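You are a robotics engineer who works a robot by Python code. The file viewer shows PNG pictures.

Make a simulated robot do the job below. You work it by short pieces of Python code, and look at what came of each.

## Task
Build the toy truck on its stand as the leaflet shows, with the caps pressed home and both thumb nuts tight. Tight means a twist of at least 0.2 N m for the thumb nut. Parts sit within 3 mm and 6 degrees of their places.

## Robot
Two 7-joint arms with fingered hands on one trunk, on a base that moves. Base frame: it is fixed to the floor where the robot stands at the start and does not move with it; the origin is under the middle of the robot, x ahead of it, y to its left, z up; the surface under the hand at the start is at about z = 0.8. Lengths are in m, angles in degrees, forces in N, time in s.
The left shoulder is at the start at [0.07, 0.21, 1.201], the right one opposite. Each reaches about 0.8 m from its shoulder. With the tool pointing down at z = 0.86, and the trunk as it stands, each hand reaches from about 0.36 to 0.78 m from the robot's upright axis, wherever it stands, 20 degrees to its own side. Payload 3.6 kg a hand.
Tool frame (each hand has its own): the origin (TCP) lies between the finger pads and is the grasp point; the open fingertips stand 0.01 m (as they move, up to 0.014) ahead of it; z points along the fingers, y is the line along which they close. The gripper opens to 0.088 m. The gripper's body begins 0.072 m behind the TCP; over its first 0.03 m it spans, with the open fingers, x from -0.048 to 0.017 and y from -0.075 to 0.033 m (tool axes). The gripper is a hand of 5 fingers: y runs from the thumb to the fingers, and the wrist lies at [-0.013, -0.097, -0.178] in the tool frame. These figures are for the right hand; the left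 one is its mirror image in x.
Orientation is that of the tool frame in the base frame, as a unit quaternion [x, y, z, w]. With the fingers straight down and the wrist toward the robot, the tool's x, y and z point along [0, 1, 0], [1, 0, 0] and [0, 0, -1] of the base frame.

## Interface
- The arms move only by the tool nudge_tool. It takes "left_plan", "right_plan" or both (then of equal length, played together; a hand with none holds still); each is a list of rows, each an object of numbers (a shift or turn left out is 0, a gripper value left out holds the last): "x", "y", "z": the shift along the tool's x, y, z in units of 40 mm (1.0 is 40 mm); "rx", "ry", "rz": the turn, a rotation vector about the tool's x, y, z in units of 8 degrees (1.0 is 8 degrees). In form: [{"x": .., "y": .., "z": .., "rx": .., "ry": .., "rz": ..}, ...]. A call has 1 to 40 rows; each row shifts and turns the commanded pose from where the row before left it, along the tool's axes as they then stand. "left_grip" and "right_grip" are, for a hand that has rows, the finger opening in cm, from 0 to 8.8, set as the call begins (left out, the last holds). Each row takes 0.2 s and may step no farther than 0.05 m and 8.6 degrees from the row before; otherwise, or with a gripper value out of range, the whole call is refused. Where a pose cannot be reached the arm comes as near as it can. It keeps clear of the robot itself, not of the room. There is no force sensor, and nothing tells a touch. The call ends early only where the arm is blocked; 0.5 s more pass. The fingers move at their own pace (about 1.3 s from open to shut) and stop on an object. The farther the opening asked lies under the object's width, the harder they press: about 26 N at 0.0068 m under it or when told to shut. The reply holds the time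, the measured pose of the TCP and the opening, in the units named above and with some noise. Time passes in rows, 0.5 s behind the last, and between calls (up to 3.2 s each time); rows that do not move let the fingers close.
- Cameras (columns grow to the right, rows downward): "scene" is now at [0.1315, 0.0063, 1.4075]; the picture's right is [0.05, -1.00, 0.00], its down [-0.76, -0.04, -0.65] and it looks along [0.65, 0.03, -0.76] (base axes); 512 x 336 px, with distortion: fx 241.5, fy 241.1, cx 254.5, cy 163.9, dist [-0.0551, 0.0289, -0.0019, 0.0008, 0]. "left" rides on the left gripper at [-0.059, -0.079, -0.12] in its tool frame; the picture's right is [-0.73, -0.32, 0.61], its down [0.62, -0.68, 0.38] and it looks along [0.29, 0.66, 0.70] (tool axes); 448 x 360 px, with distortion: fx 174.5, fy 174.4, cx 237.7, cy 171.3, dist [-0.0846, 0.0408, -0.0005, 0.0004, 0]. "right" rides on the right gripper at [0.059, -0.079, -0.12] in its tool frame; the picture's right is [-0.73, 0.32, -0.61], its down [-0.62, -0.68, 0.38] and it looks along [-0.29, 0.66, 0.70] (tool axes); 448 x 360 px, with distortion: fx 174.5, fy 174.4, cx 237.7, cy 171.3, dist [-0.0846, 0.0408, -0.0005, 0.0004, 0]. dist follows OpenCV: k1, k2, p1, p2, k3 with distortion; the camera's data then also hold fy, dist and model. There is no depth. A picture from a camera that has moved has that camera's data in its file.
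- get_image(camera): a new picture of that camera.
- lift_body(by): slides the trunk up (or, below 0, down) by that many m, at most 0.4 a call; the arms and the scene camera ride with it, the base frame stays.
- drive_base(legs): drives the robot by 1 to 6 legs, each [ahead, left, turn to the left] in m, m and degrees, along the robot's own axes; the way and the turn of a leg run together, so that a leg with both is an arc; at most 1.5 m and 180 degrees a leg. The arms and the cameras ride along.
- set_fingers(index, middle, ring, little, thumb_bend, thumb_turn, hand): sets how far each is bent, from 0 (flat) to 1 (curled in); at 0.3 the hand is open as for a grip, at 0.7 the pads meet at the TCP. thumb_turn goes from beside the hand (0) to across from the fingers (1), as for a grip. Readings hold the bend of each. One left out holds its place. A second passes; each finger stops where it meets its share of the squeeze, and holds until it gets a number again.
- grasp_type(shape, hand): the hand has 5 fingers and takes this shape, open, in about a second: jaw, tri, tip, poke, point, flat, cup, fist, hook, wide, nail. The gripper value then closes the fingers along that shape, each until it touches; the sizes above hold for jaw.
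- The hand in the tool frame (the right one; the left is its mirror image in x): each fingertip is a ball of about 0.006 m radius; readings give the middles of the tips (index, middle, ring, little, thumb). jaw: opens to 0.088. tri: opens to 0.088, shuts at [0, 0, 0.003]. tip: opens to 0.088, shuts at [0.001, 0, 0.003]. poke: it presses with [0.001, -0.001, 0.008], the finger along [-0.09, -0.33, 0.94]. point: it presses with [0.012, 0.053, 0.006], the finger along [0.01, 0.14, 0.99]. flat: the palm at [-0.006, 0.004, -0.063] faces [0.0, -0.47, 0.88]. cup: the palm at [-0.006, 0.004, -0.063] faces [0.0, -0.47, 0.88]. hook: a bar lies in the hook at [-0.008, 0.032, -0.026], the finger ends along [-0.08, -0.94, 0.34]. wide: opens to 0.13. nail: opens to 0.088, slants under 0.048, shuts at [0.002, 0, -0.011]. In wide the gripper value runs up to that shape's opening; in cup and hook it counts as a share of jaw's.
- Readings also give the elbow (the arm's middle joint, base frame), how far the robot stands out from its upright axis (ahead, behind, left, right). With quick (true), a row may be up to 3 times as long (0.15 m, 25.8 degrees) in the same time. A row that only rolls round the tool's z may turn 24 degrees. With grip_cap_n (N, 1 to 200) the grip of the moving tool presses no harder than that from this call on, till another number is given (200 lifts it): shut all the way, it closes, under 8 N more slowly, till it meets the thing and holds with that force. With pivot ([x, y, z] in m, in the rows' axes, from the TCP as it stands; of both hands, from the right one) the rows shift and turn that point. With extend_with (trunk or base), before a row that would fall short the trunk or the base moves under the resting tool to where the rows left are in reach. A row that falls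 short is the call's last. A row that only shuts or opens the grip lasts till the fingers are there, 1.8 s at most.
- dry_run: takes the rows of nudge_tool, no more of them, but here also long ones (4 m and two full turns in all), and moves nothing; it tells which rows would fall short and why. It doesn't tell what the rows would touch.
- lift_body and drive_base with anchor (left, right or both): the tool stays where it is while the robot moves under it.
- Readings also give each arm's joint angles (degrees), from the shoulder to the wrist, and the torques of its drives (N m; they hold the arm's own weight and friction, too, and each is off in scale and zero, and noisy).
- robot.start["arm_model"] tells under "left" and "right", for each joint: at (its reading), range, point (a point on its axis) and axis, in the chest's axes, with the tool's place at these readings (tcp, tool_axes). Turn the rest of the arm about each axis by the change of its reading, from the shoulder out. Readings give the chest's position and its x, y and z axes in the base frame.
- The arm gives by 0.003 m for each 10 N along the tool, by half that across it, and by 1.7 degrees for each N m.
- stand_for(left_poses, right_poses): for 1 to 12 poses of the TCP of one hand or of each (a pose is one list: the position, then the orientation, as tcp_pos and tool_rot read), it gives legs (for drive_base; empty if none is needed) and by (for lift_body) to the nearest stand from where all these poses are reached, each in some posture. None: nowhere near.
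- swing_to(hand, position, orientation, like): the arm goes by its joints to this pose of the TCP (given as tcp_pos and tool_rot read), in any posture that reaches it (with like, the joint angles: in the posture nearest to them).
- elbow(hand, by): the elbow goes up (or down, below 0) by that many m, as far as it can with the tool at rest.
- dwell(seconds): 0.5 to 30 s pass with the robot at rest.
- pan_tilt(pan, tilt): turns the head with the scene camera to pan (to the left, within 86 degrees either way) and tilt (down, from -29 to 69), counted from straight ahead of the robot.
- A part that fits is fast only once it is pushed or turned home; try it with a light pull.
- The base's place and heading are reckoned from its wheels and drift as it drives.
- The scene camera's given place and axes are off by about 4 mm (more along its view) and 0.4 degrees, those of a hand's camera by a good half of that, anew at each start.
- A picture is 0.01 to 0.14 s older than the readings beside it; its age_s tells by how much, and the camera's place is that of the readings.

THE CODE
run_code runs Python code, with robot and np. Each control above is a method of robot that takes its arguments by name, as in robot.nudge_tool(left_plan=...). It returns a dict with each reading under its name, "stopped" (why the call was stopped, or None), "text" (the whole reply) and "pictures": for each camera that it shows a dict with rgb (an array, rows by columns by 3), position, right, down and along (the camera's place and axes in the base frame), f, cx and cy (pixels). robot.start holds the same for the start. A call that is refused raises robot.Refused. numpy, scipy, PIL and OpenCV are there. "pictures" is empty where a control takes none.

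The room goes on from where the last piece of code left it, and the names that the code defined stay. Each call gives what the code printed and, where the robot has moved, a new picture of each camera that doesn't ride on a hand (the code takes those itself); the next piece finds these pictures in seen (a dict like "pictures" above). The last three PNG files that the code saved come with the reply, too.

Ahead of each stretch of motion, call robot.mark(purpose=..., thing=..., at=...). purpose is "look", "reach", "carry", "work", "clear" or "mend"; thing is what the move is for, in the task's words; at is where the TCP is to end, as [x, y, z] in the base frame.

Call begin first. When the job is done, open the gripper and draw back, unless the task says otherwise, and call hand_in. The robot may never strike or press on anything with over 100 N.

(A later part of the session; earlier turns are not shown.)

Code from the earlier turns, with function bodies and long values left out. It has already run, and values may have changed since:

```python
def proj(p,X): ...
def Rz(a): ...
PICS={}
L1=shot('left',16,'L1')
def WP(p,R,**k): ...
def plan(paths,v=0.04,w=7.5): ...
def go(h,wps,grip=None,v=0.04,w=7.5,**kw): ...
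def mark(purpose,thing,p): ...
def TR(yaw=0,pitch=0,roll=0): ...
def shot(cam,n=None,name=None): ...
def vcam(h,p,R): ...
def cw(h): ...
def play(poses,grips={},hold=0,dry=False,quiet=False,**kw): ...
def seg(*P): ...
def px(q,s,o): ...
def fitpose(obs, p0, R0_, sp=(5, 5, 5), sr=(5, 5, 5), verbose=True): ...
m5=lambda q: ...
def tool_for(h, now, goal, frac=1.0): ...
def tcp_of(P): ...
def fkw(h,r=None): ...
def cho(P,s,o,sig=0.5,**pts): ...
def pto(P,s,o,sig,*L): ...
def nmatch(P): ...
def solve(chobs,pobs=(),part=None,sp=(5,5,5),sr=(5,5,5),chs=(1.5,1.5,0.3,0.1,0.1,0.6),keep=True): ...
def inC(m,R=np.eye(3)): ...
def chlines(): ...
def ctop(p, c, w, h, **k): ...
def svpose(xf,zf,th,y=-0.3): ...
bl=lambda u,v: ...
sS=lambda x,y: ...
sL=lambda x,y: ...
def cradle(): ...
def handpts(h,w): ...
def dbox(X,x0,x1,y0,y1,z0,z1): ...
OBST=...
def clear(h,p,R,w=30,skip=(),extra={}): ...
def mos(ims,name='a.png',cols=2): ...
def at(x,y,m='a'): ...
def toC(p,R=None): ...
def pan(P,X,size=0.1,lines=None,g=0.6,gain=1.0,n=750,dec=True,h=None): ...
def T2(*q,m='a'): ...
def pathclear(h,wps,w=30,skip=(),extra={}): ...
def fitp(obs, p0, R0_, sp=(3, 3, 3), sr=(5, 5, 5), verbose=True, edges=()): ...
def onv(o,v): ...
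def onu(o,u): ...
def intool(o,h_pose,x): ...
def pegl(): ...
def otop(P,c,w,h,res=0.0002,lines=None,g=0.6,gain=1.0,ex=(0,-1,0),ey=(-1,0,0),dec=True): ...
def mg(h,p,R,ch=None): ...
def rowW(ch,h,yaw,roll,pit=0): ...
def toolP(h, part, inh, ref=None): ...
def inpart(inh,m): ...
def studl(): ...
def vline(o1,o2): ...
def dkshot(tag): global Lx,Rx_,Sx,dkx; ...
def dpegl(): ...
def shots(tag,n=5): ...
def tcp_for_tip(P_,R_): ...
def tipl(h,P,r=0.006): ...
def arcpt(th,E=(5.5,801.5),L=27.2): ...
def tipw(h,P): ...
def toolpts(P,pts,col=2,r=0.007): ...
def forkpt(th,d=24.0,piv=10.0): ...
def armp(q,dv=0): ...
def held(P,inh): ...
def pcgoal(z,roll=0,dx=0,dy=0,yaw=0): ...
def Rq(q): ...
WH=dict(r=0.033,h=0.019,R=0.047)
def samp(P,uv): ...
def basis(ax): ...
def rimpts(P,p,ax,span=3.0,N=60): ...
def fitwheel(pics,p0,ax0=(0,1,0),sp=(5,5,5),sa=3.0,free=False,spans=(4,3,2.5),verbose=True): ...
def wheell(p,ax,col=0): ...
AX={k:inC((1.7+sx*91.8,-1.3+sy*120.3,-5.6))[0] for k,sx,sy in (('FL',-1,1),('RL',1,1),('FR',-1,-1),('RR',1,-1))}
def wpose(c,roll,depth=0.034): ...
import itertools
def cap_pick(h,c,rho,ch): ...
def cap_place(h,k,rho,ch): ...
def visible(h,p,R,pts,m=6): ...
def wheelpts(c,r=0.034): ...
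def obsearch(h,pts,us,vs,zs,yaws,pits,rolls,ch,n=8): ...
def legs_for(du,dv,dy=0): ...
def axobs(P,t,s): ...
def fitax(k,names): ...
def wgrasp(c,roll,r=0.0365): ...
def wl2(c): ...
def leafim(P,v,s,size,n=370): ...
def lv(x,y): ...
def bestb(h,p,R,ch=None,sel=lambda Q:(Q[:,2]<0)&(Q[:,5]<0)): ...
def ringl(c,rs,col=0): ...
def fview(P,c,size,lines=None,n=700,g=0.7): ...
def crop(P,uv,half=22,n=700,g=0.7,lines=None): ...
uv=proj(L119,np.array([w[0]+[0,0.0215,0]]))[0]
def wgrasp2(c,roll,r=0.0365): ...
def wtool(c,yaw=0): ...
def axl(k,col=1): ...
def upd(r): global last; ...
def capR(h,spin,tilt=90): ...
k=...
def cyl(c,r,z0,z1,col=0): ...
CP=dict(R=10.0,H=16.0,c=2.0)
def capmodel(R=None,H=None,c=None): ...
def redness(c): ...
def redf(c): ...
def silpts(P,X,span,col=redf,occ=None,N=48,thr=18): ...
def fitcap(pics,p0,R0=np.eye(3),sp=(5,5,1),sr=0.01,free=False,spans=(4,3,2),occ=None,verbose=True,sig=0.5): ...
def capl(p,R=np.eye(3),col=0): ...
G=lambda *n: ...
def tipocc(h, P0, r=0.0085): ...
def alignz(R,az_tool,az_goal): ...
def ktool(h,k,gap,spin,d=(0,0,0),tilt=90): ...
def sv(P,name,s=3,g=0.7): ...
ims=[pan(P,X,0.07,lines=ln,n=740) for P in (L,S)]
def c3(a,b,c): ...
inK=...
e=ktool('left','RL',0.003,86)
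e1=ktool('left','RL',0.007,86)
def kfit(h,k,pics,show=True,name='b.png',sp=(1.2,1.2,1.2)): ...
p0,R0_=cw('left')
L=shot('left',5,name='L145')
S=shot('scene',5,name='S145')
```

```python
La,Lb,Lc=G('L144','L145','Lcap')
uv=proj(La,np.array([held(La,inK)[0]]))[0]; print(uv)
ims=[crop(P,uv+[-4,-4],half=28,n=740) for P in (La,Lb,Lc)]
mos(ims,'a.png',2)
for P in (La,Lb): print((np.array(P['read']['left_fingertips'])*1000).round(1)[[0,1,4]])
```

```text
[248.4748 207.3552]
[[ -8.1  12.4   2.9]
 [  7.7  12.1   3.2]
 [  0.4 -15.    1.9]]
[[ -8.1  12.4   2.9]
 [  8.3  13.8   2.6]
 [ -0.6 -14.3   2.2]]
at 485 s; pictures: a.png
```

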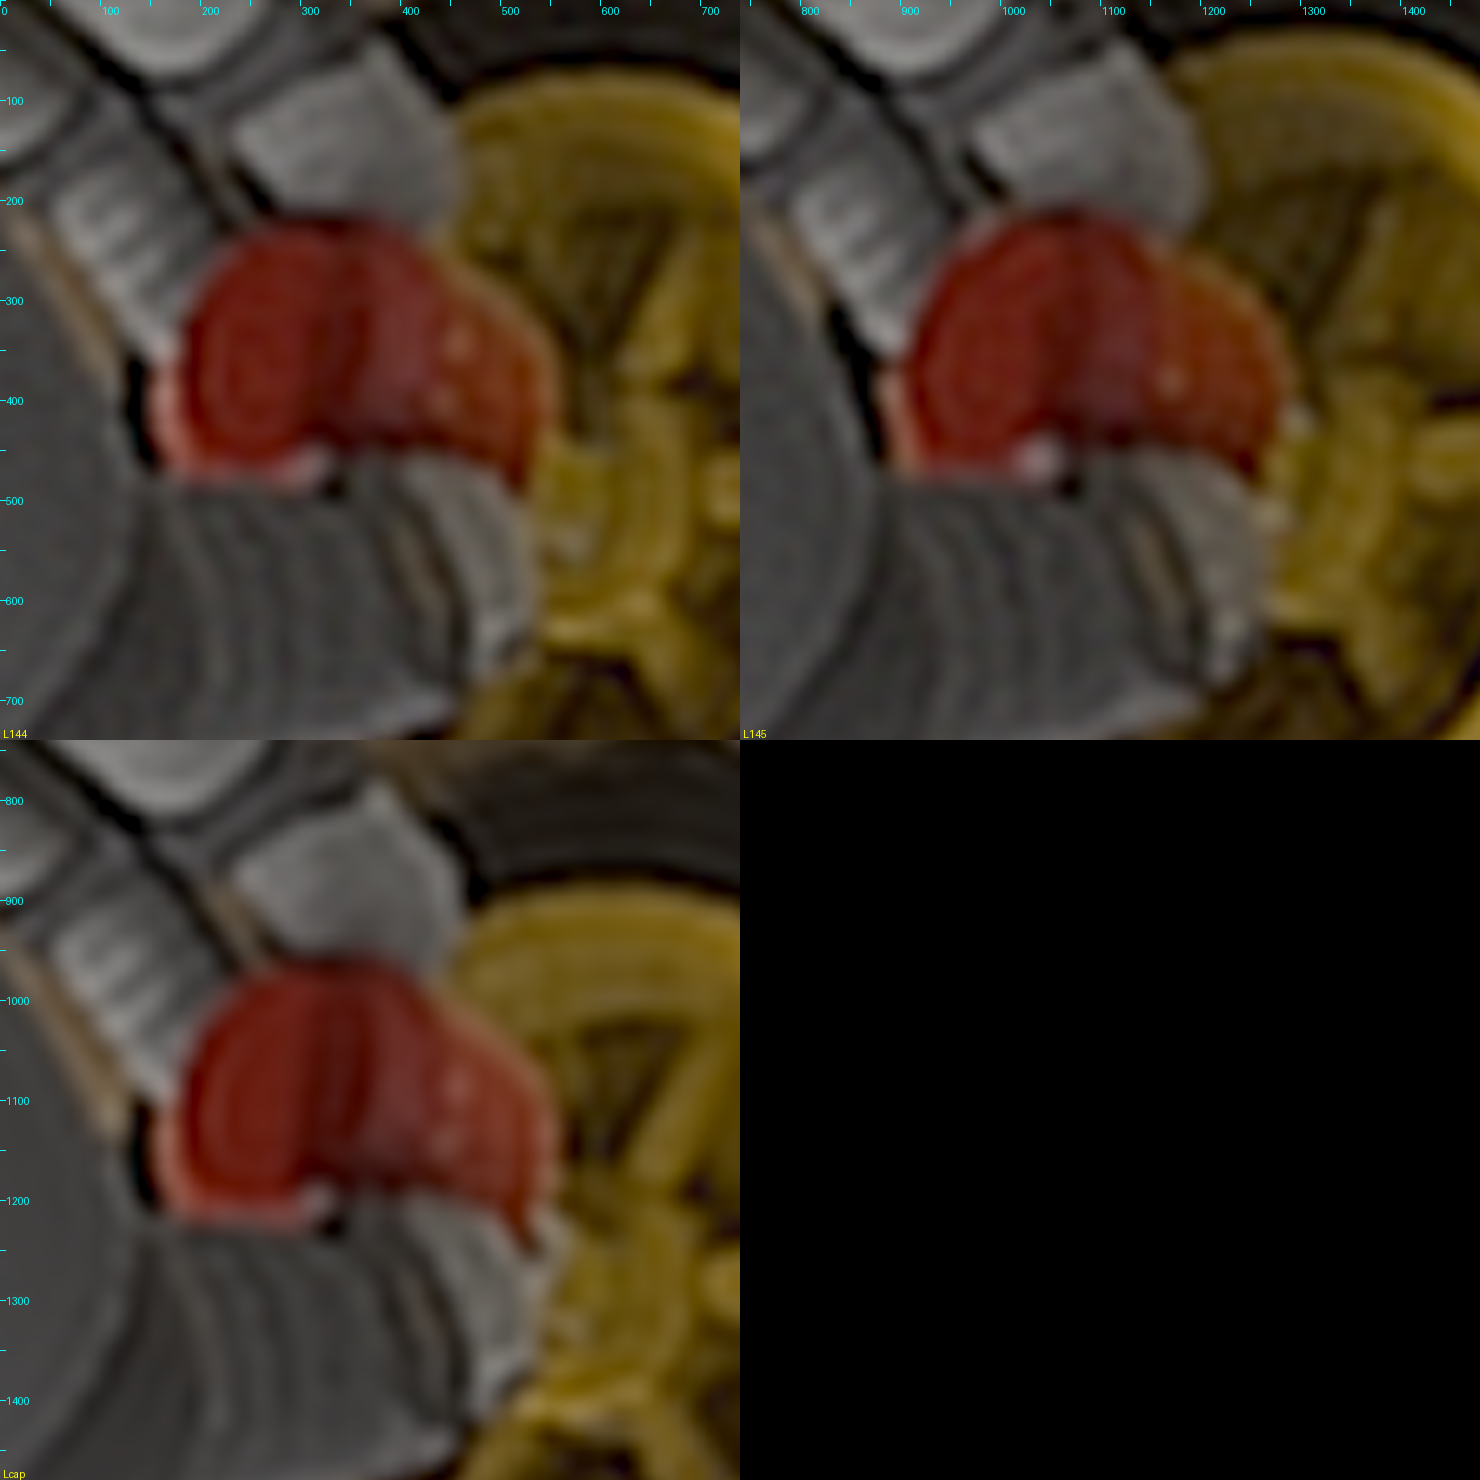

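```python
print(OBST.keys() if isinstance(OBST,dict) else OBST)
print(cw('right'), PICS['Rcap']['position'])
```

```text
dict_keys(['table', 'stand', 'foot', 'chassis', 'axF', 'axR', 'studF', 'studR', 'bumpF', 'bumpR', 'bulkR', 'bulkF', 'body', 'antenna', 'nuts', 'deck', 'cab', 'hood', 'wFR', 'wRR', 'wFL', 'wRL', 'rb1', 'rb2', 'rbT', 'mat'])
(array([ 0.0397, -0.0606,  0.956 ]), array([[-0.885 ,  0.4657,  0.0002],
       [ 0.4657,  0.8849,  0.002 ],
       [ 0.0008,  0.0019, -1.    ]])) [-0.0522 -0.1022  1.0773]
at 485 s; pictures: none, as the robot has not moved
```

```python
pts=[np.array([0.102,0.115,0.861]),np.array([0.102,0.128,0.872]),np.array([0.102,0.128,0.85]),np.array([0.102,0.107,0.861]),np.array([0.115,0.12,0.861]),np.array([0.09,0.12,0.861])]
out=[]
for u,v,z,y,pt,ro in itertools.product(np.arange(0.0,0.17,0.04),np.arange(0.0,0.10,0.02),(0.93,0.945,0.96),(-15,0,15,30,45,60),(0,20,40,55),(-30,0,30)):
    p=np.array([u,v,z]); R=TR(y,pt,ro); c=vcam('right',p,R)['position']
    if c[1]<0.114 or c[1]>0.15: continue
    if visible('right',p,R,pts):
        out.append((np.linalg.norm(pts[0]-c),u,v,z,y,pt,ro,c.round(3).tolist()))
out.sort(); print(len(out)); k=0
for o_ in out:
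    p=np.array(o_[1:4]); R=TR(*o_[4:7]); cl=clear('right',p,R,40)
    if cl[0]<10: continue
    m=mg('right',p,R)
    if m>=8: print(np.round(o_[:7],3),o_[7],m,cl); k+=1
    if k>14: break
```

```text
Traceback (most recent call last):
  File "code281", line 4, in <module>
    p=np.array([u,v,z]); R=TR(y,pt,ro); c=vcam('right',p,R)['position']
                                          ~~~~^^^^^^^^^^^^^
  File "code26", line 3, in vcam
    q=dict(R1 if h=='right' else L1); t,Rc=CAMT[h]; m=MOUNT[h]; M=R@Rc; q['position']=p+R@t+M@m[:3]/1000; M=M@Rv(m[3:])
ValueError: dictionary update sequence element #0 has length 3; 2 is required
at 485 s; pictures: none, as the robot has not moved
```

```python
print([k for k in PICS][:8], type(L1))
R1=PICS['R1']
out=[]
for u,v,z,y,pt,ro in itertools.product(np.arange(0.0,0.17,0.04),np.arange(0.0,0.10,0.02),(0.93,0.945,0.96),(-15,0,15,30,45,60),(0,20,40,55),(-30,0,30)):
    p=np.array([u,v,z]); R=TR(y,pt,ro); c=vcam('right',p,R)['position']
    if c[1]<0.114 or c[1]>0.15: continue
    if visible('right',p,R,pts):
        out.append((np.linalg.norm(pts[0]-c),u,v,z,y,pt,ro,c.round(3).tolist()))
out.sort(); print(len(out)); k=0
for o_ in out:
    p=np.array(o_[1:4]); R=TR(*o_[4:7]); cl=clear('right',p,R,40)
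    if cl[0]<10: continue
    m=mg('right',p,R)
    if m>=8: print(np.round(o_[:7],3),o_[7],m,cl); k+=1
    if k>14: break
```

```text
['S0', 'L0', 'R0', 'S1', 'L1', 'R1', 'R2', 'S2'] <class 'dict'>
455
[  0.131   0.16    0.08    0.945  30.     40.    -30.   ] [0.008, 0.124, 0.951] 25 (12, 'wRL', 9)
[  0.132   0.16    0.04    0.93   15.     20.    -30.   ] [0.032, 0.124, 0.973] 17 (24, 'deck', 9)
[  0.135   0.16    0.06    0.93   15.     20.    -30.   ] [0.032, 0.144, 0.973] 16 (11, 'wRL', 9)
[  0.14   0.12   0.04   0.93  15.    40.   -30.  ] [-0.016, 0.121, 0.936] 21 (10, 'wFL', 22)
[  0.141   0.12    0.02    0.93    0.     20.    -30.   ] [0.018, 0.134, 0.973] 11 (15, 'studR', 9)
[  0.148   0.16    0.06    0.945  15.     20.    -30.   ] [0.032, 0.144, 0.988] 14 (23, 'wRL', 9)
[  0.148   0.12    0.04    0.945  15.     40.    -30.   ] [-0.016, 0.121, 0.951] 19 (24, 'wFL', 22)
[ 0.15   0.16   0.06   0.945  0.    40.     0.   ] [0.02, 0.121, 0.987] 24 (13, 'wRL', 9)
[  0.151   0.12    0.06    0.945  15.     40.    -30.   ] [-0.016, 0.141, 0.951] 21 (16, 'wRL', 9)
[  0.152   0.12    0.04    0.93  -15.     40.      0.   ] [0.0, 0.135, 0.972] 21 (12, 'wRL', 10)
[ 0.153  0.16   0.08   0.945  0.    40.     0.   ] [0.02, 0.141, 0.987] 25 (12, 'wRL', 9)
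[  0.153   0.08    0.02    0.93    0.     40.    -30.   ] [-0.03, 0.134, 0.936] 19 (12, 'deck', 9)
[  0.153   0.16    0.04    0.93   15.      0.    -30.   ] [0.053, 0.129, 1.005] 11 (29, 'studR', 9)
[  0.153   0.12    0.02    0.945   0.     20.    -30.   ] [0.018, 0.134, 0.988] 9 (18, 'studR', 9)
[  0.155   0.16    0.08    0.945  30.     20.    -30.   ] [0.015, 0.128, 0.988] 17 (20, 'wRL', 9)
at 485 s; pictures: none, as the robot has not moved
```

```python
out=[]
for u,v,z,y,pt,ro in itertools.product(np.arange(0.10,0.21,0.025),np.arange(-0.02,0.09,0.02),(0.93,0.945),(-45,-30,-15,0,15,30),(-15,0,20,40),(-40,-25,-10,10)):
    p=np.array([u,v,z]); R=TR(y,pt,ro); c=vcam('right',p,R)['position']
    if c[1]<0.114 or c[1]>0.145 or c[0]<0.055: continue
    if visible('right',p,R,pts):
        out.append((np.linalg.norm(pts[0]-c),u,v,z,y,pt,ro,c.round(3).tolist()))
out.sort(); print(len(out)); k=0
for o_ in out:
    p=np.array(o_[1:4]); R=TR(*o_[4:7]); cl=clear('right',p,R,40)
    if cl[0]<10: continue
    m=mg('right',p,R)
    if m>=8: print(np.round(o_[:7],3),o_[7],m,cl); k+=1
    if k>14: break
```

```text
286
[  0.147   0.175   0.04    0.93   15.    -15.    -40.   ] [0.081, 0.144, 1.003] 9 (33, 'bumpR', 0)
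[  0.149   0.175   0.04    0.93   30.    -15.    -40.   ] [0.057, 0.117, 1.003] 14 (31, 'bumpR', 0)
[  0.15   0.15   0.02   0.93  15.   -15.   -40.  ] [0.056, 0.124, 1.003] 9 (11, 'studR', 9)
[  0.151   0.175   0.06    0.93   30.    -15.    -40.   ] [0.057, 0.137, 1.003] 14 (28, 'wRL', 9)
[  0.153   0.15    0.04    0.93   15.    -15.    -40.   ] [0.056, 0.144, 1.003] 9 (24, 'wRL', 0)
[  0.158   0.175   0.04    0.93   15.      0.    -25.   ] [0.069, 0.122, 1.015] 15 (33, 'wRL', 9)
[  0.158   0.15    0.02    0.93    0.      0.    -25.   ] [0.069, 0.127, 1.015] 9 (13, 'studR', 9)
[  0.16    0.175   0.06    0.93   15.      0.    -25.   ] [0.069, 0.142, 1.015] 15 (18, 'wRL', 9)
[  0.162   0.175   0.04    0.945  15.    -15.    -40.   ] [0.081, 0.144, 1.018] 9 (46, 'studR', 9)
[  0.164   0.175   0.04    0.945  30.    -15.    -40.   ] [0.057, 0.117, 1.018] 14 (44, 'studR', 9)
[  0.164   0.15    0.02    0.945  15.    -15.    -40.   ] [0.056, 0.124, 1.018] 8 (23, 'studR', 9)
[  0.165   0.175   0.06    0.945  30.    -15.    -40.   ] [0.057, 0.137, 1.018] 14 (40, 'wRL', 9)
[  0.167   0.175   0.06    0.945   0.     20.    -10.   ] [0.062, 0.141, 1.021] 10 (20, 'wRL', 9)
[  0.167   0.15    0.04    0.945  15.    -15.    -40.   ] [0.056, 0.144, 1.018] 9 (31, 'wRL', 0)
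[  0.17   0.15   0.04   0.93 -30.    20.    10.  ] [0.065, 0.134, 1.025] 9 (11, 'wRL', 9)
at 485 s; pictures: none, as the robot has not moved
```

```python
pl,Rl=cw('left'); print(pl)
wr=[WP(np.array([0.13,0.02,0.958]),TR(32,0,-14)),WP(np.array([0.175,0.045,0.935]),TR(15,0,-25))]
print(pathclear('right',wr,40))
wl=[WP(pl+[0,0.006,0],Rl,v=0.003),WP(pl+[0.0012,0.0095,-0.0008],Rl,v=0.002)]
P_=plan({'left':wl,'right':wr}); print(len(P_['left']),len(P_['right']))
print(play(P_,dry=True))
```

```text
[0.1019 0.1201 0.8594]
[(44, 'wRR', 9), (34, 'studR', 1), (25, 'studR', 1), (29, 'studR', 1), (25, 'studR', 9), (22, 'studR', 9), (26, 'studR', 9), (37, 'studR', 9), (31, 'wRL', 9)]
9 9
9 rows: every row is in reach
{'stopped': None, 'text': 'every row is in reach\nleft fingertips at the last pose, as now bent (base frame): [[0.708, 0.237, 0.848], [0.693, 0.242, 0.844], [0.696, 0.302, 0.861], [0.688, 0.308, 0.86], [0.699, 0.241, 0.873]]\nright fingertips at the last pose, as now bent (base frame): [[0.77, 0.146, 0.943], [0.741, 0.152, 0.973], [0.738, 0.142, 0.985], [0.737, 0.137, 0.994], [0.717, 0.148, 0.944]]', 'every row is in reach': '', 'left fingertips at the last pose, as now bent (base frame)': [[0.708, 0.237, 0.848], [0.693, 0.242, 0.844], [0.696, 0.302, 0.861], [0.688, 0.308, 0.86], [0.699, 0.241, 0.873]], 'right fingertips at the last pose, as now bent (base frame)': [[0.77, 0.146, 0.943], [0.741, 0.152, 0.973], [0.738, 0.142, 0.985], [0.737, 0.137, 0.994], [0.717, 0.148, 0.944]], 'pictures': {}}
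at 485 s; pictures: scene
```

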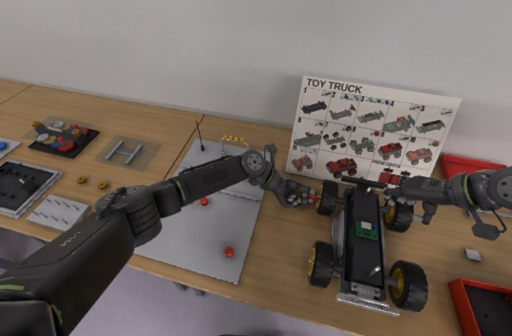

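```python
mark('mend','cap',wl[-1]['p'])
play(P_)
L,S,R_=shots('146')
o=kfit('left','RL',[L,R_],sp=(1.5,2.5,1.5))
```

```text
left tcp [0.1037 0.1324 0.858 ] err mm [ 0.6  2.8 -0.6] deg [-0.   0.1  0.2] w 0.0143 q [54.7, 9.7, -78.1, 57.7, 111.8, -50.3, 97.7]
right tcp [0.1747 0.0466 0.9341] err mm [-0.3  1.6 -0.9] deg [ 0.   0.2 -0.1] w 0.0397 q [93.2, 43.5, -114.6, 105.6, 39.8, -72.8, 66.5]
cap [102.9 120.3 858.9] ax [-0.003  1.     0.004] sd [0.3 0.2 0.3 1.7 1.3] n [22, 25] rms 0.96 
wheel [101.8  88.3 860.1] ax [0.002 1.    0.011] sd [0.2 0.2 0.3 0.3 0.5] n [43, 29] rms 0.66 
held [102.6 120.5 859.1] fit [102.9 120.3 858.9] axle [101.8 117.3 860.5] cap-axle [ 1.1  3.1 -1.7] inhand [ 0.5 -0.8 12.4] [ 0.013 -0.017 -1.   ]
at 488 s; pictures: scene, b.png
```

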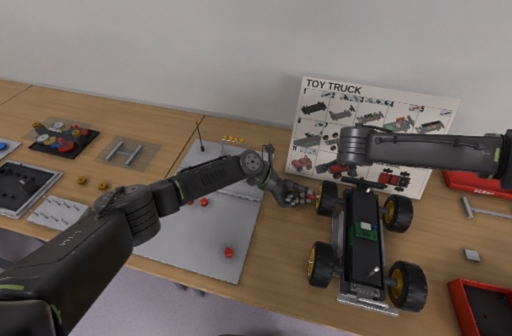

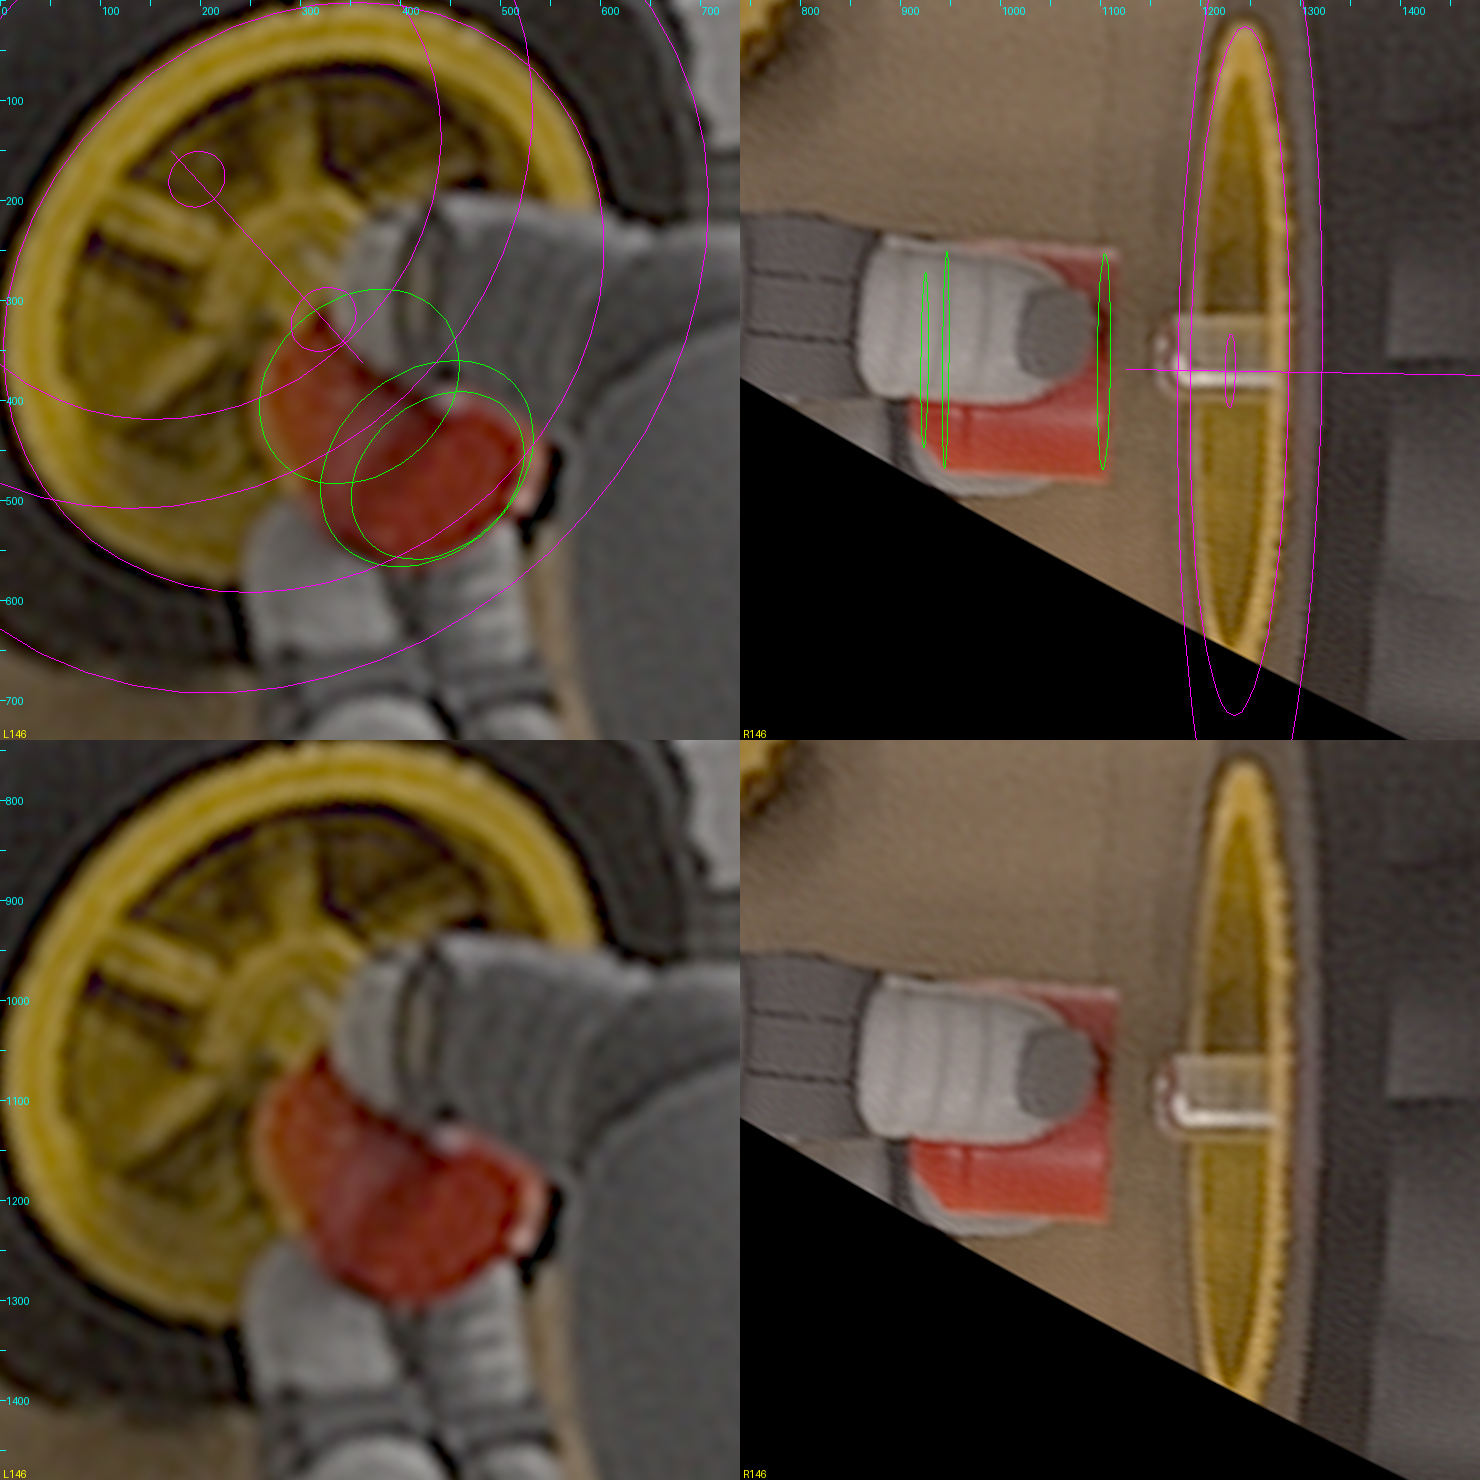

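```python
print(WH)
WH0=dict(WH)
for nm in ['L146','L145','L144','Lcap']:
    P=PICS[nm]
    for rr in (-0.001,-0.0005,0,0.0005):
        WH['r']=WH0['r']+rr
        print(nm,rr,end=' '); c,a=fitwheel([P],np.array([0.103,0.0883,0.861]),sp=(3,0.05,3),sa=0.05)
WH.update(WH0)
CP0=dict(CP)
pk,Rk=held(L,inK)
for pics in ([L],[R_],[L,R_]):
    fitcap(pics,pk,Rk,sp=(3,3,3),sr=2,occ=tipocc('left',L),free=True)
print(R_['position'],L['position'])
```

```text
{'r': np.float64(0.032106318675176736), 'h': np.float64(0.02010426792662605), 'R': 0.045}
L146 -0.001 wheel [102.5  88.3 861.4] ax [0. 1. 0.] sd [0.2 0.1 0.2 0.  0.1] n [41] rms 0.41 
L146 -0.0005 wheel [102.2  88.3 860.9] ax [0. 1. 0.] sd [0.2 0.1 0.2 0.  0. ] n [42] rms 0.31 
L146 0 wheel [101.8  88.3 860.5] ax [0. 1. 0.] sd [0.2 0.1 0.2 0.  0. ] n [43] rms 0.75 
L146 0.0005 wheel [101.5  88.3 860. ] ax [0. 1. 0.] sd [0.3 0.1 0.2 0.1 0. ] n [44] rms 1.2 
L145 -0.001 wheel [102.7  88.3 862.2] ax [0. 1. 0.] sd [0.2 0.1 0.2 0.1 0.1] n [44] rms 0.59 
L145 -0.0005 wheel [102.3  88.3 861.8] ax [0. 1. 0.] sd [0.2 0.1 0.2 0.1 0.1] n [44] rms 0.5 
L145 0 wheel [102.   88.3 861.4] ax [ 0.  1. -0.] sd [0.2 0.1 0.2 0.  0. ] n [44] rms 0.74 
L145 0.0005 wheel [101.6  88.3 861. ] ax [-0.  1. -0.] sd [0.3 0.1 0.2 0.  0.1] n [43] rms 1.2 
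L144 -0.001 wheel [102.3  88.3 862.4] ax [0. 1. 0.] sd [0.2 0.1 0.2 0.  0.1] n [42] rms 0.38 
L144 -0.0005 wheel [102.   88.3 861.9] ax [-0.  1.  0.] sd [0.2 0.1 0.2 0.  0. ] n [42] rms 0.41 
L144 0 wheel [101.6  88.3 861.5] ax [-0.  1. -0.] sd [0.2 0.1 0.2 0.  0. ] n [42] rms 0.85 
L144 0.0005 wheel [101.2  88.3 861. ] ax [ 0.  1. -0.] sd [0.3 0.1 0.3 0.1 0. ] n [44] rms 1.38 
Lcap -0.001 wheel [102.7  88.3 861.5] ax [0. 1. 0.] sd [0.2 0.1 0.2 0.  0.1] n [45] rms 0.61 
Lcap -0.0005 wheel [102.4  88.3 861.1] ax [ 0.  1. -0.] sd [0.2 0.1 0.2 0.  0.1] n [45] rms 0.58 
Lcap 0 wheel [102.1  88.3 860.6] ax [ 0.  1. -0.] sd [0.2 0.1 0.2 0.1 0.1] n [44] rms 0.85 
Lcap 0.0005 wheel [101.8  88.3 860.1] ax [ 0.  1. -0.] sd [0.3 0.1 0.2 0.1 0.1] n [43] rms 1.2 
cap [102.3 120.5 859.3] ax [ 0.001  1.    -0.002] sd [1.2 2.4 1.5 2.  2. ] n [22] rms 0.59 [11.1 16.8  2.2]
cap [102.4 119.9 859.4] ax [ 0.041  0.999 -0.013] sd [0.6 0.3 2.9 1.3 1.2] n [27] rms 0.5 [10.7 17.8  3. ]
cap [102.4 119.9 858.9] ax [ 0.045  0.999 -0.012] sd [0.1 0.2 0.3 1.3 1.2] n [22, 27] rms 0.78 [10.8 17.8  2.9]
[0.0702 0.1296 1.0189] [0.1585 0.2503 0.9397]
at 488 s; pictures: none, as the robot has not moved
```

```python
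CP.update(R=10.9,H=17.9,c=2.8); WH['r']=0.0315
pl,Rl=cw('left')
mark('work','cap',pl+[0.0008,-0.0025,0.0006])
r=go('left',[WP(pl+[0.0008,-0.0025,0.0006],Rl,v=0.0015)],w=4)
L=shot('left',5,name='L147'); R_=shot('right',5,name='R147')
print(tcp_of(PICS['L146'])[0]*1000,tcp_of(L)[0]*1000)
Xk=np.array([0.103,0.118,0.861])
mos([pan(PICS['R146'],Xk,0.04,n=740),pan(R_,Xk,0.04,n=740)],'a.png',2)
pk,Rk=held(L,inK)
for P in (PICS['L146'],L):
    pk,Rk=held(P,inK)
    p,R=fitcap([P],pk,Rk,sp=(3,0.3,3),sr=2,occ=tipocc('left',P)); c,a=fitwheel([P],np.array([0.103,0.0883,0.861]),sp=(3,0.05,3),sa=0.05); print(((p-c)*1000).round(1))
```

```text
left tcp [0.1042 0.1293 0.8595] err mm [0.2 2.1 0.3] deg [-0.   0.1  0. ] w 0.0148 q [54.8, 9.3, -78.1, 57.6, 111.6, -50.1, 97.9]
[103.5579 132.7325 857.9305] [103.7582 129.2576 859.2851]
cap [102.5 120.5 859.5] ax [ 0.014  1.    -0.015] sd [0.3 0.3 0.4 2.2 1.7] n [22] rms 0.56 
wheel [102.2  88.3 861. ] ax [0. 1. 0.] sd [0.2 0.  0.2 0.  0.1] n [42] rms 0.3 
[ 0.3 32.2 -1.5]
cap [102.1 117.  860.6] ax [-0.004  1.    -0.008] sd [0.3 0.3 0.4 2.1 1.4] n [22] rms 0.55 
wheel [102.   88.3 861.6] ax [0. 1. 0.] sd [0.2 0.1 0.2 0.1 0.1] n [44] rms 0.55 
[ 0.1 28.7 -1. ]
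at 489 s; pictures: scene, a.png
```

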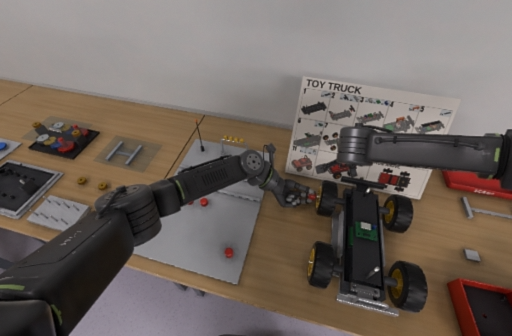

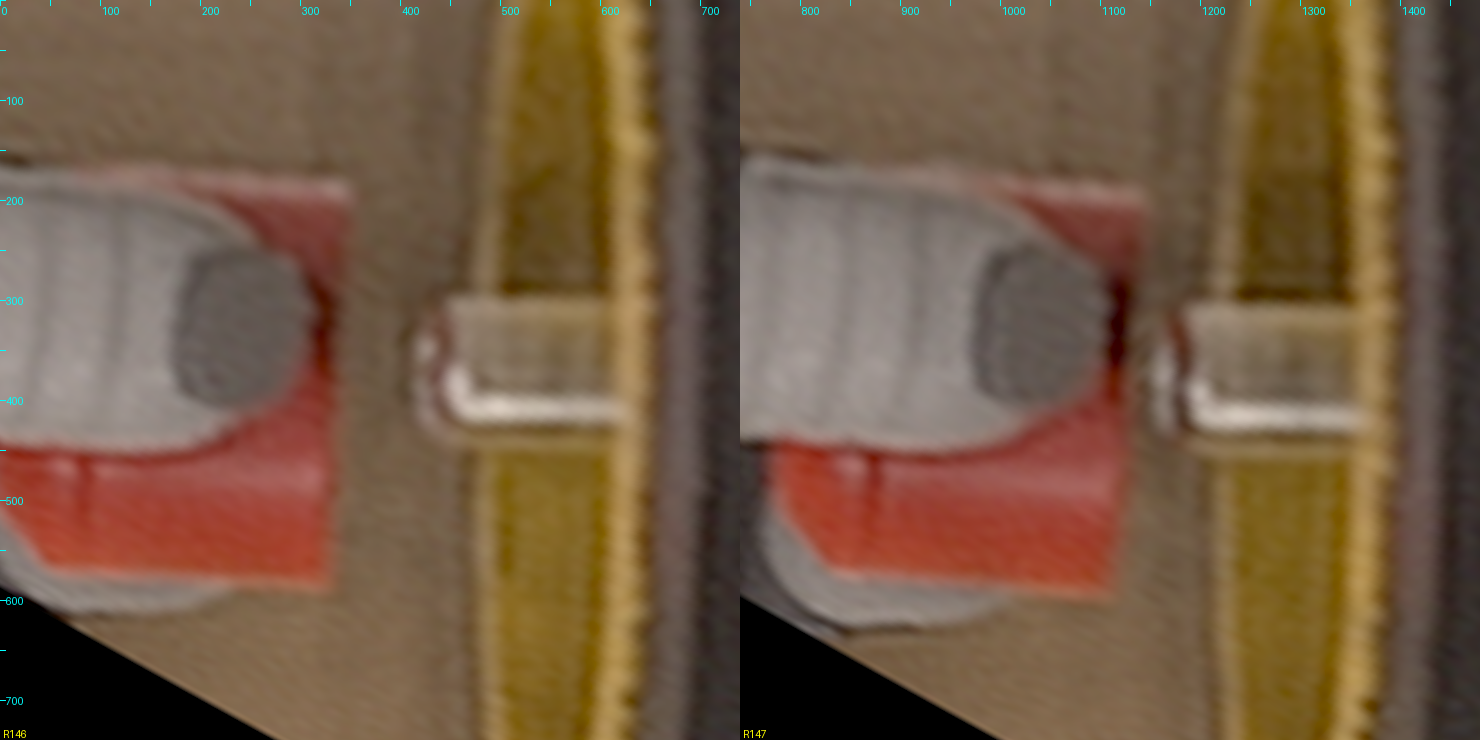

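```python
pl,Rl=cw('left')
mark('work','cap',pl+[0.0009,-0.0065,0.0007])
r=go('left',[WP(pl+[0.001,-0.0003,0.0008],Rl,v=0.0012),WP(pl+[0.001,-0.0015,0.0008],Rl,v=0.0012),WP(pl+[0.001,-0.006,0.0008],Rl,v=0.002)],w=4)
L=shot('left',5,name='L148'); R_=shot('right',5,name='R148')
mos([pan(PICS['R147'],Xk,0.04,n=740),pan(R_,Xk,0.04,n=740)],'a.png',2)
print((np.array(L['read']['left_fingertips'])*1000).round(1)[[0,1,4]])
```

```text
left tcp [0.1042 0.1243 0.86  ] err mm [-0.8  3.1 -0. ] deg [-0.2  0.   0.1] w 0.0153 q [54.9, 8.4, -78.0, 56.6, 111.5, -50.2, 97.9]
[[ -7.3  11.9   3.5]
 [  7.6  12.6   2.7]
 [ -0.2 -15.1   2.2]]
at 491 s; pictures: scene, a.png
```

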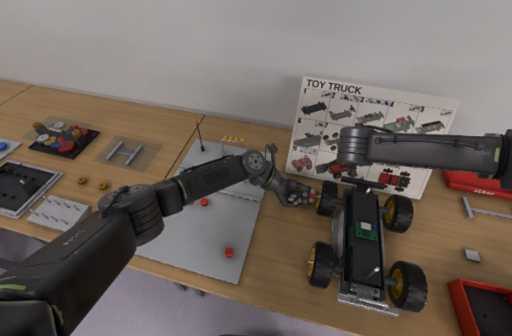

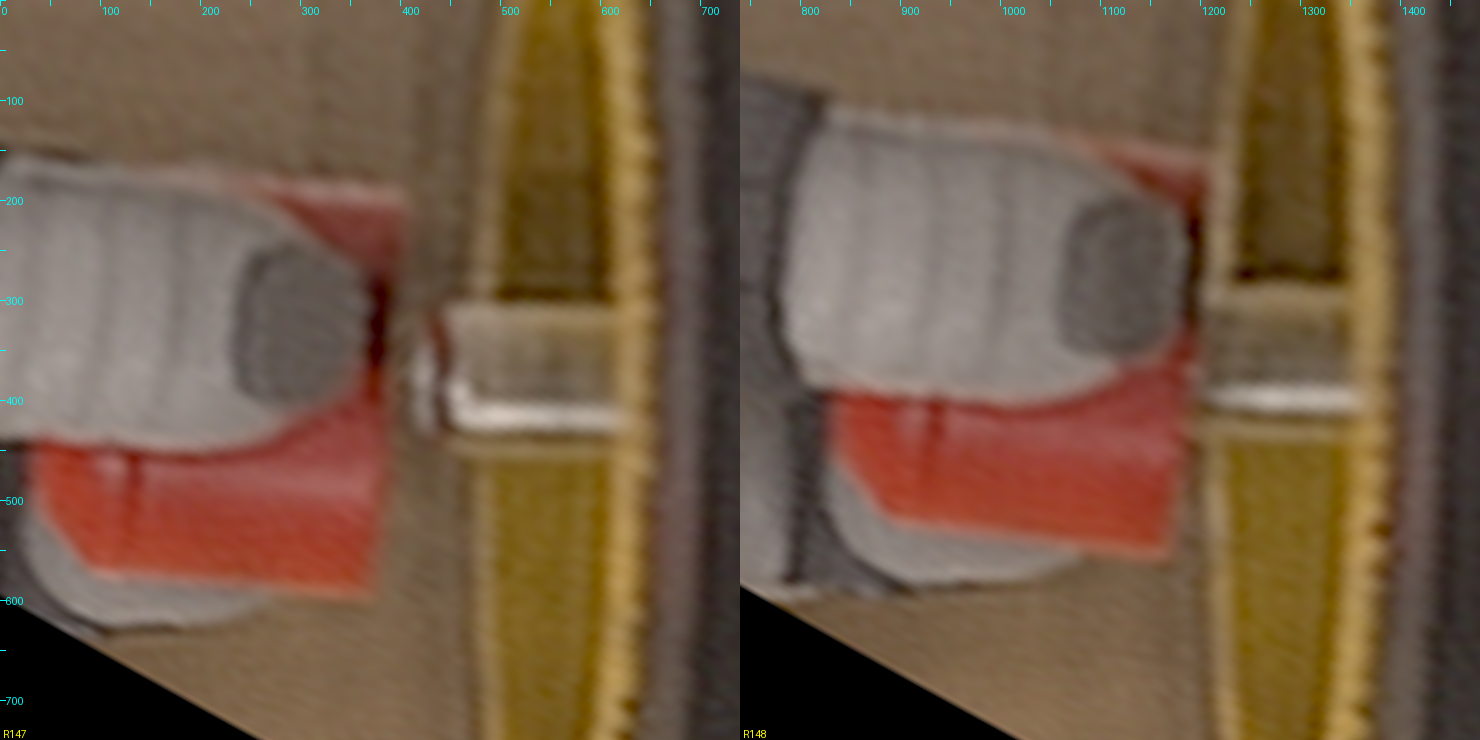

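```python
pl,Rl=cw('left'); Rn=Rz(2.0)@Rl
mark('work','cap',pl+[-0.001,-0.006,0.0])
r=go('left',[WP(pl+[-0.001,-0.001,0.0],Rn,v=0.0012),WP(pl+[-0.001,-0.006,0.0],Rn,v=0.002)],w=2)
L=shot('left',5,name='L149'); R_=shot('right',5,name='R149')
mos([pan(PICS['R148'],Xk,0.04,n=740),pan(R_,Xk,0.04,n=740)],'a.png',2)
print((np.array(L['read']['left_fingertips'])*1000).round(1)[[0,1,4]])
```

```text
left tcp [0.104  0.1192 0.861 ] err mm [-0.  4.  1.] deg [-0.2  0.2 -0.1] w 0.0153 q [54.6, 8.9, -78.8, 59.2, 110.0, -47.2, 101.5]
[[ -6.6  10.8   3.5]
 [  7.6  12.6   2.7]
 [ -0.2 -15.1   2.2]]
at 492 s; pictures: scene, a.png
```

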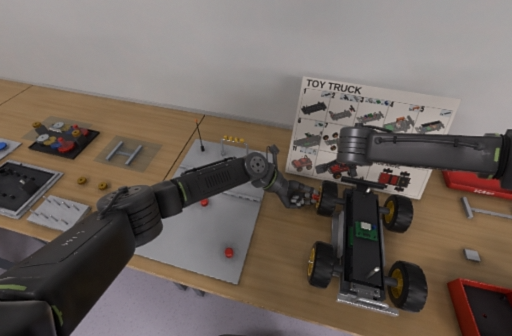

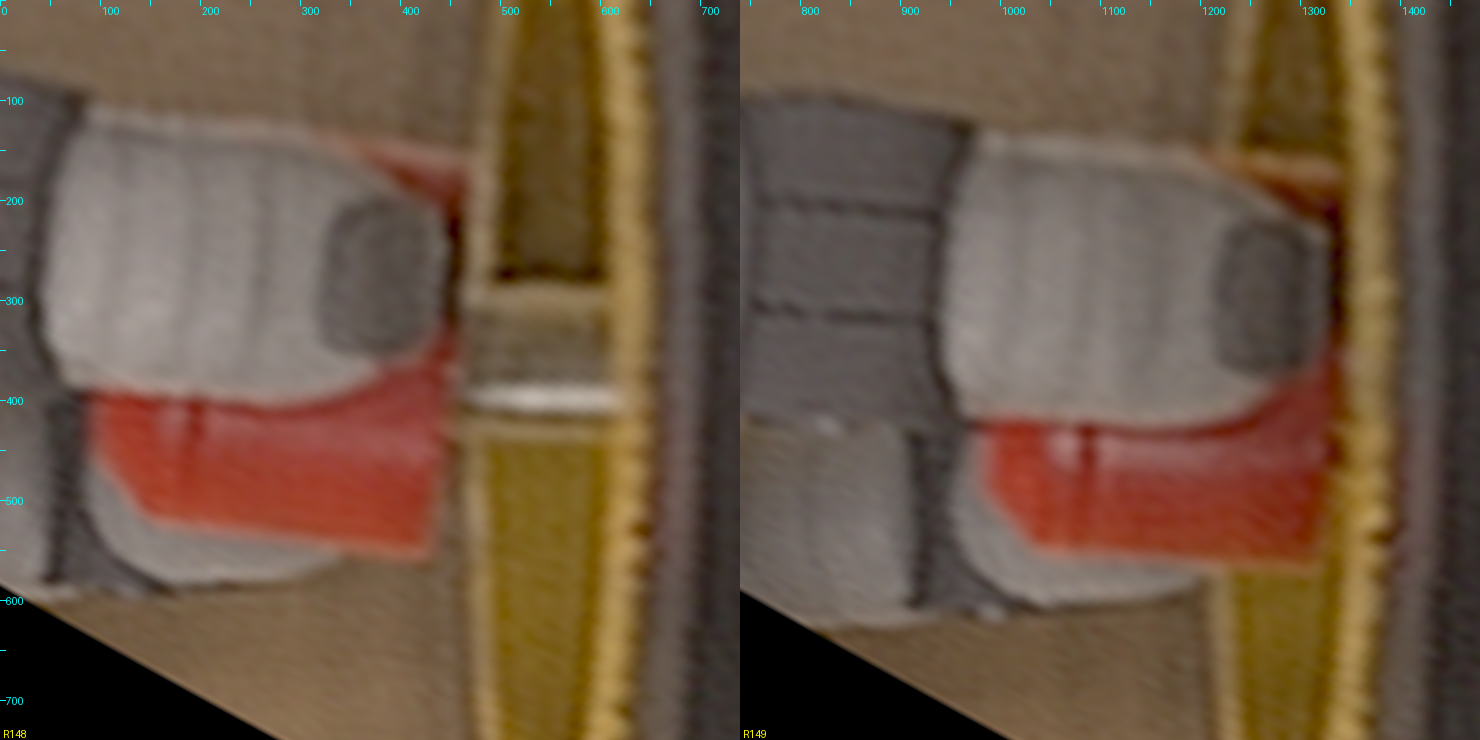

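```python
pl,Rl=cw('left')
mark('work','cap',pl+[0,-0.009,0.0])
r=go('left',[WP(pl+[0,-0.0003,0.0],Rl,v=0.0002),WP(pl+[0,-0.009,0.0],Rl,v=0.002)],grip=0,grip_cap_n=26,w=2)
L=shot('left',5,name='L150'); R_=shot('right',5,name='R150')
mos([pan(PICS['R149'],Xk,0.04,n=740),pan(R_,Xk,0.04,n=740),pan(PICS['L149'],Xk,0.07,n=740),pan(L,Xk,0.07,n=740)],'a.png',2)
print((np.array(L['read']['left_fingertips'])*1000).round(1)[[0,1,4]])
```

```text
left tcp [0.109  0.1117 0.8583] err mm [ 5.   5.6 -1.7] deg [0.1 0.2 0.3] w 0.0089 q [54.7, 7.6, -78.9, 58.1, 109.4, -46.7, 101.8]
[[-7.6  4.2  0.9]
 [10.   7.9  1. ]
 [-8.6  1.3 -2.7]]
at 495 s; pictures: scene, a.png
```

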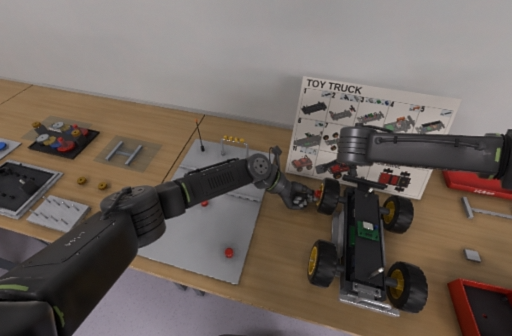

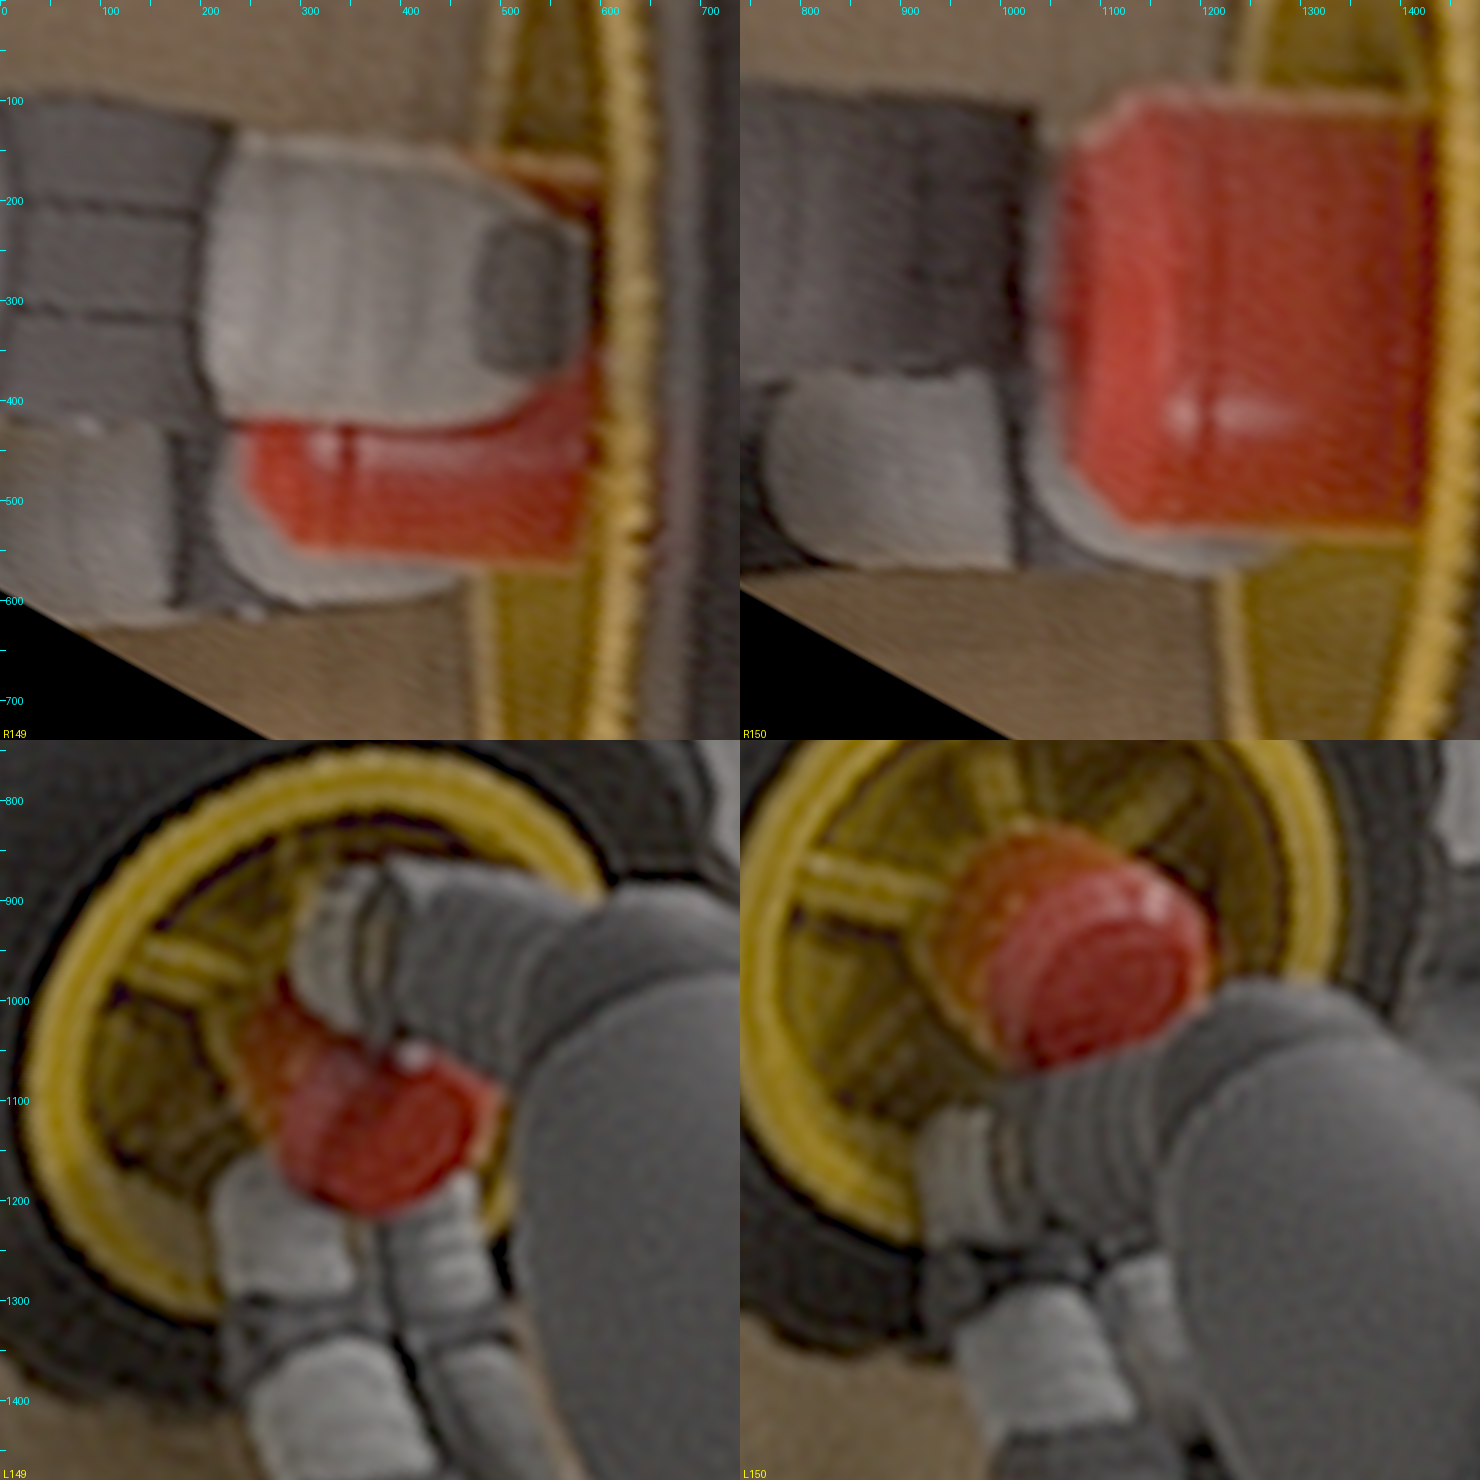

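```python
L,S,R_=shots('150')
sv(L,'a.png',3); sv(R_,'b.png',3)
mos([pan(PICS['S146'],np.array([0.01,0,0.86]),0.42,n=740),pan(S,np.array([0.01,0,0.86]),0.42,n=740)],'c.png',2)
print(L['read']['left_fingertips'], {k:v for k,v in L['read'].items() if 'bend' in k or 'fing' in k})
```

```text
[[-0.0076, 0.0042, 0.0009], [0.01, 0.0079, 0.001], [0.0208, -0.0043, -0.0551], [0.0315, -0.0038, -0.0581], [-0.0086, 0.0013, -0.0027]] {'left_bend': [0.71, 0.7, 1.0, 1.0, 0.68, 0.98], 'left_fingertips': [[-0.0076, 0.0042, 0.0009], [0.01, 0.0079, 0.001], [0.0208, -0.0043, -0.0551], [0.0315, -0.0038, -0.0581], [-0.0086, 0.0013, -0.0027]], 'right_bend': [0.6, 0.93, 0.95, 0.96, 0.39, 1.0], 'right_fingertips': [[0.0018, 0.0255, -0.0098], [-0.007, -0.0036, -0.0402], [-0.0205, -0.0063, -0.0458], [-0.0305, -0.0075, -0.0521], [0.0005, -0.0263, -0.0107]]}
at 495 s; pictures: a.png, b.png, c.png
```

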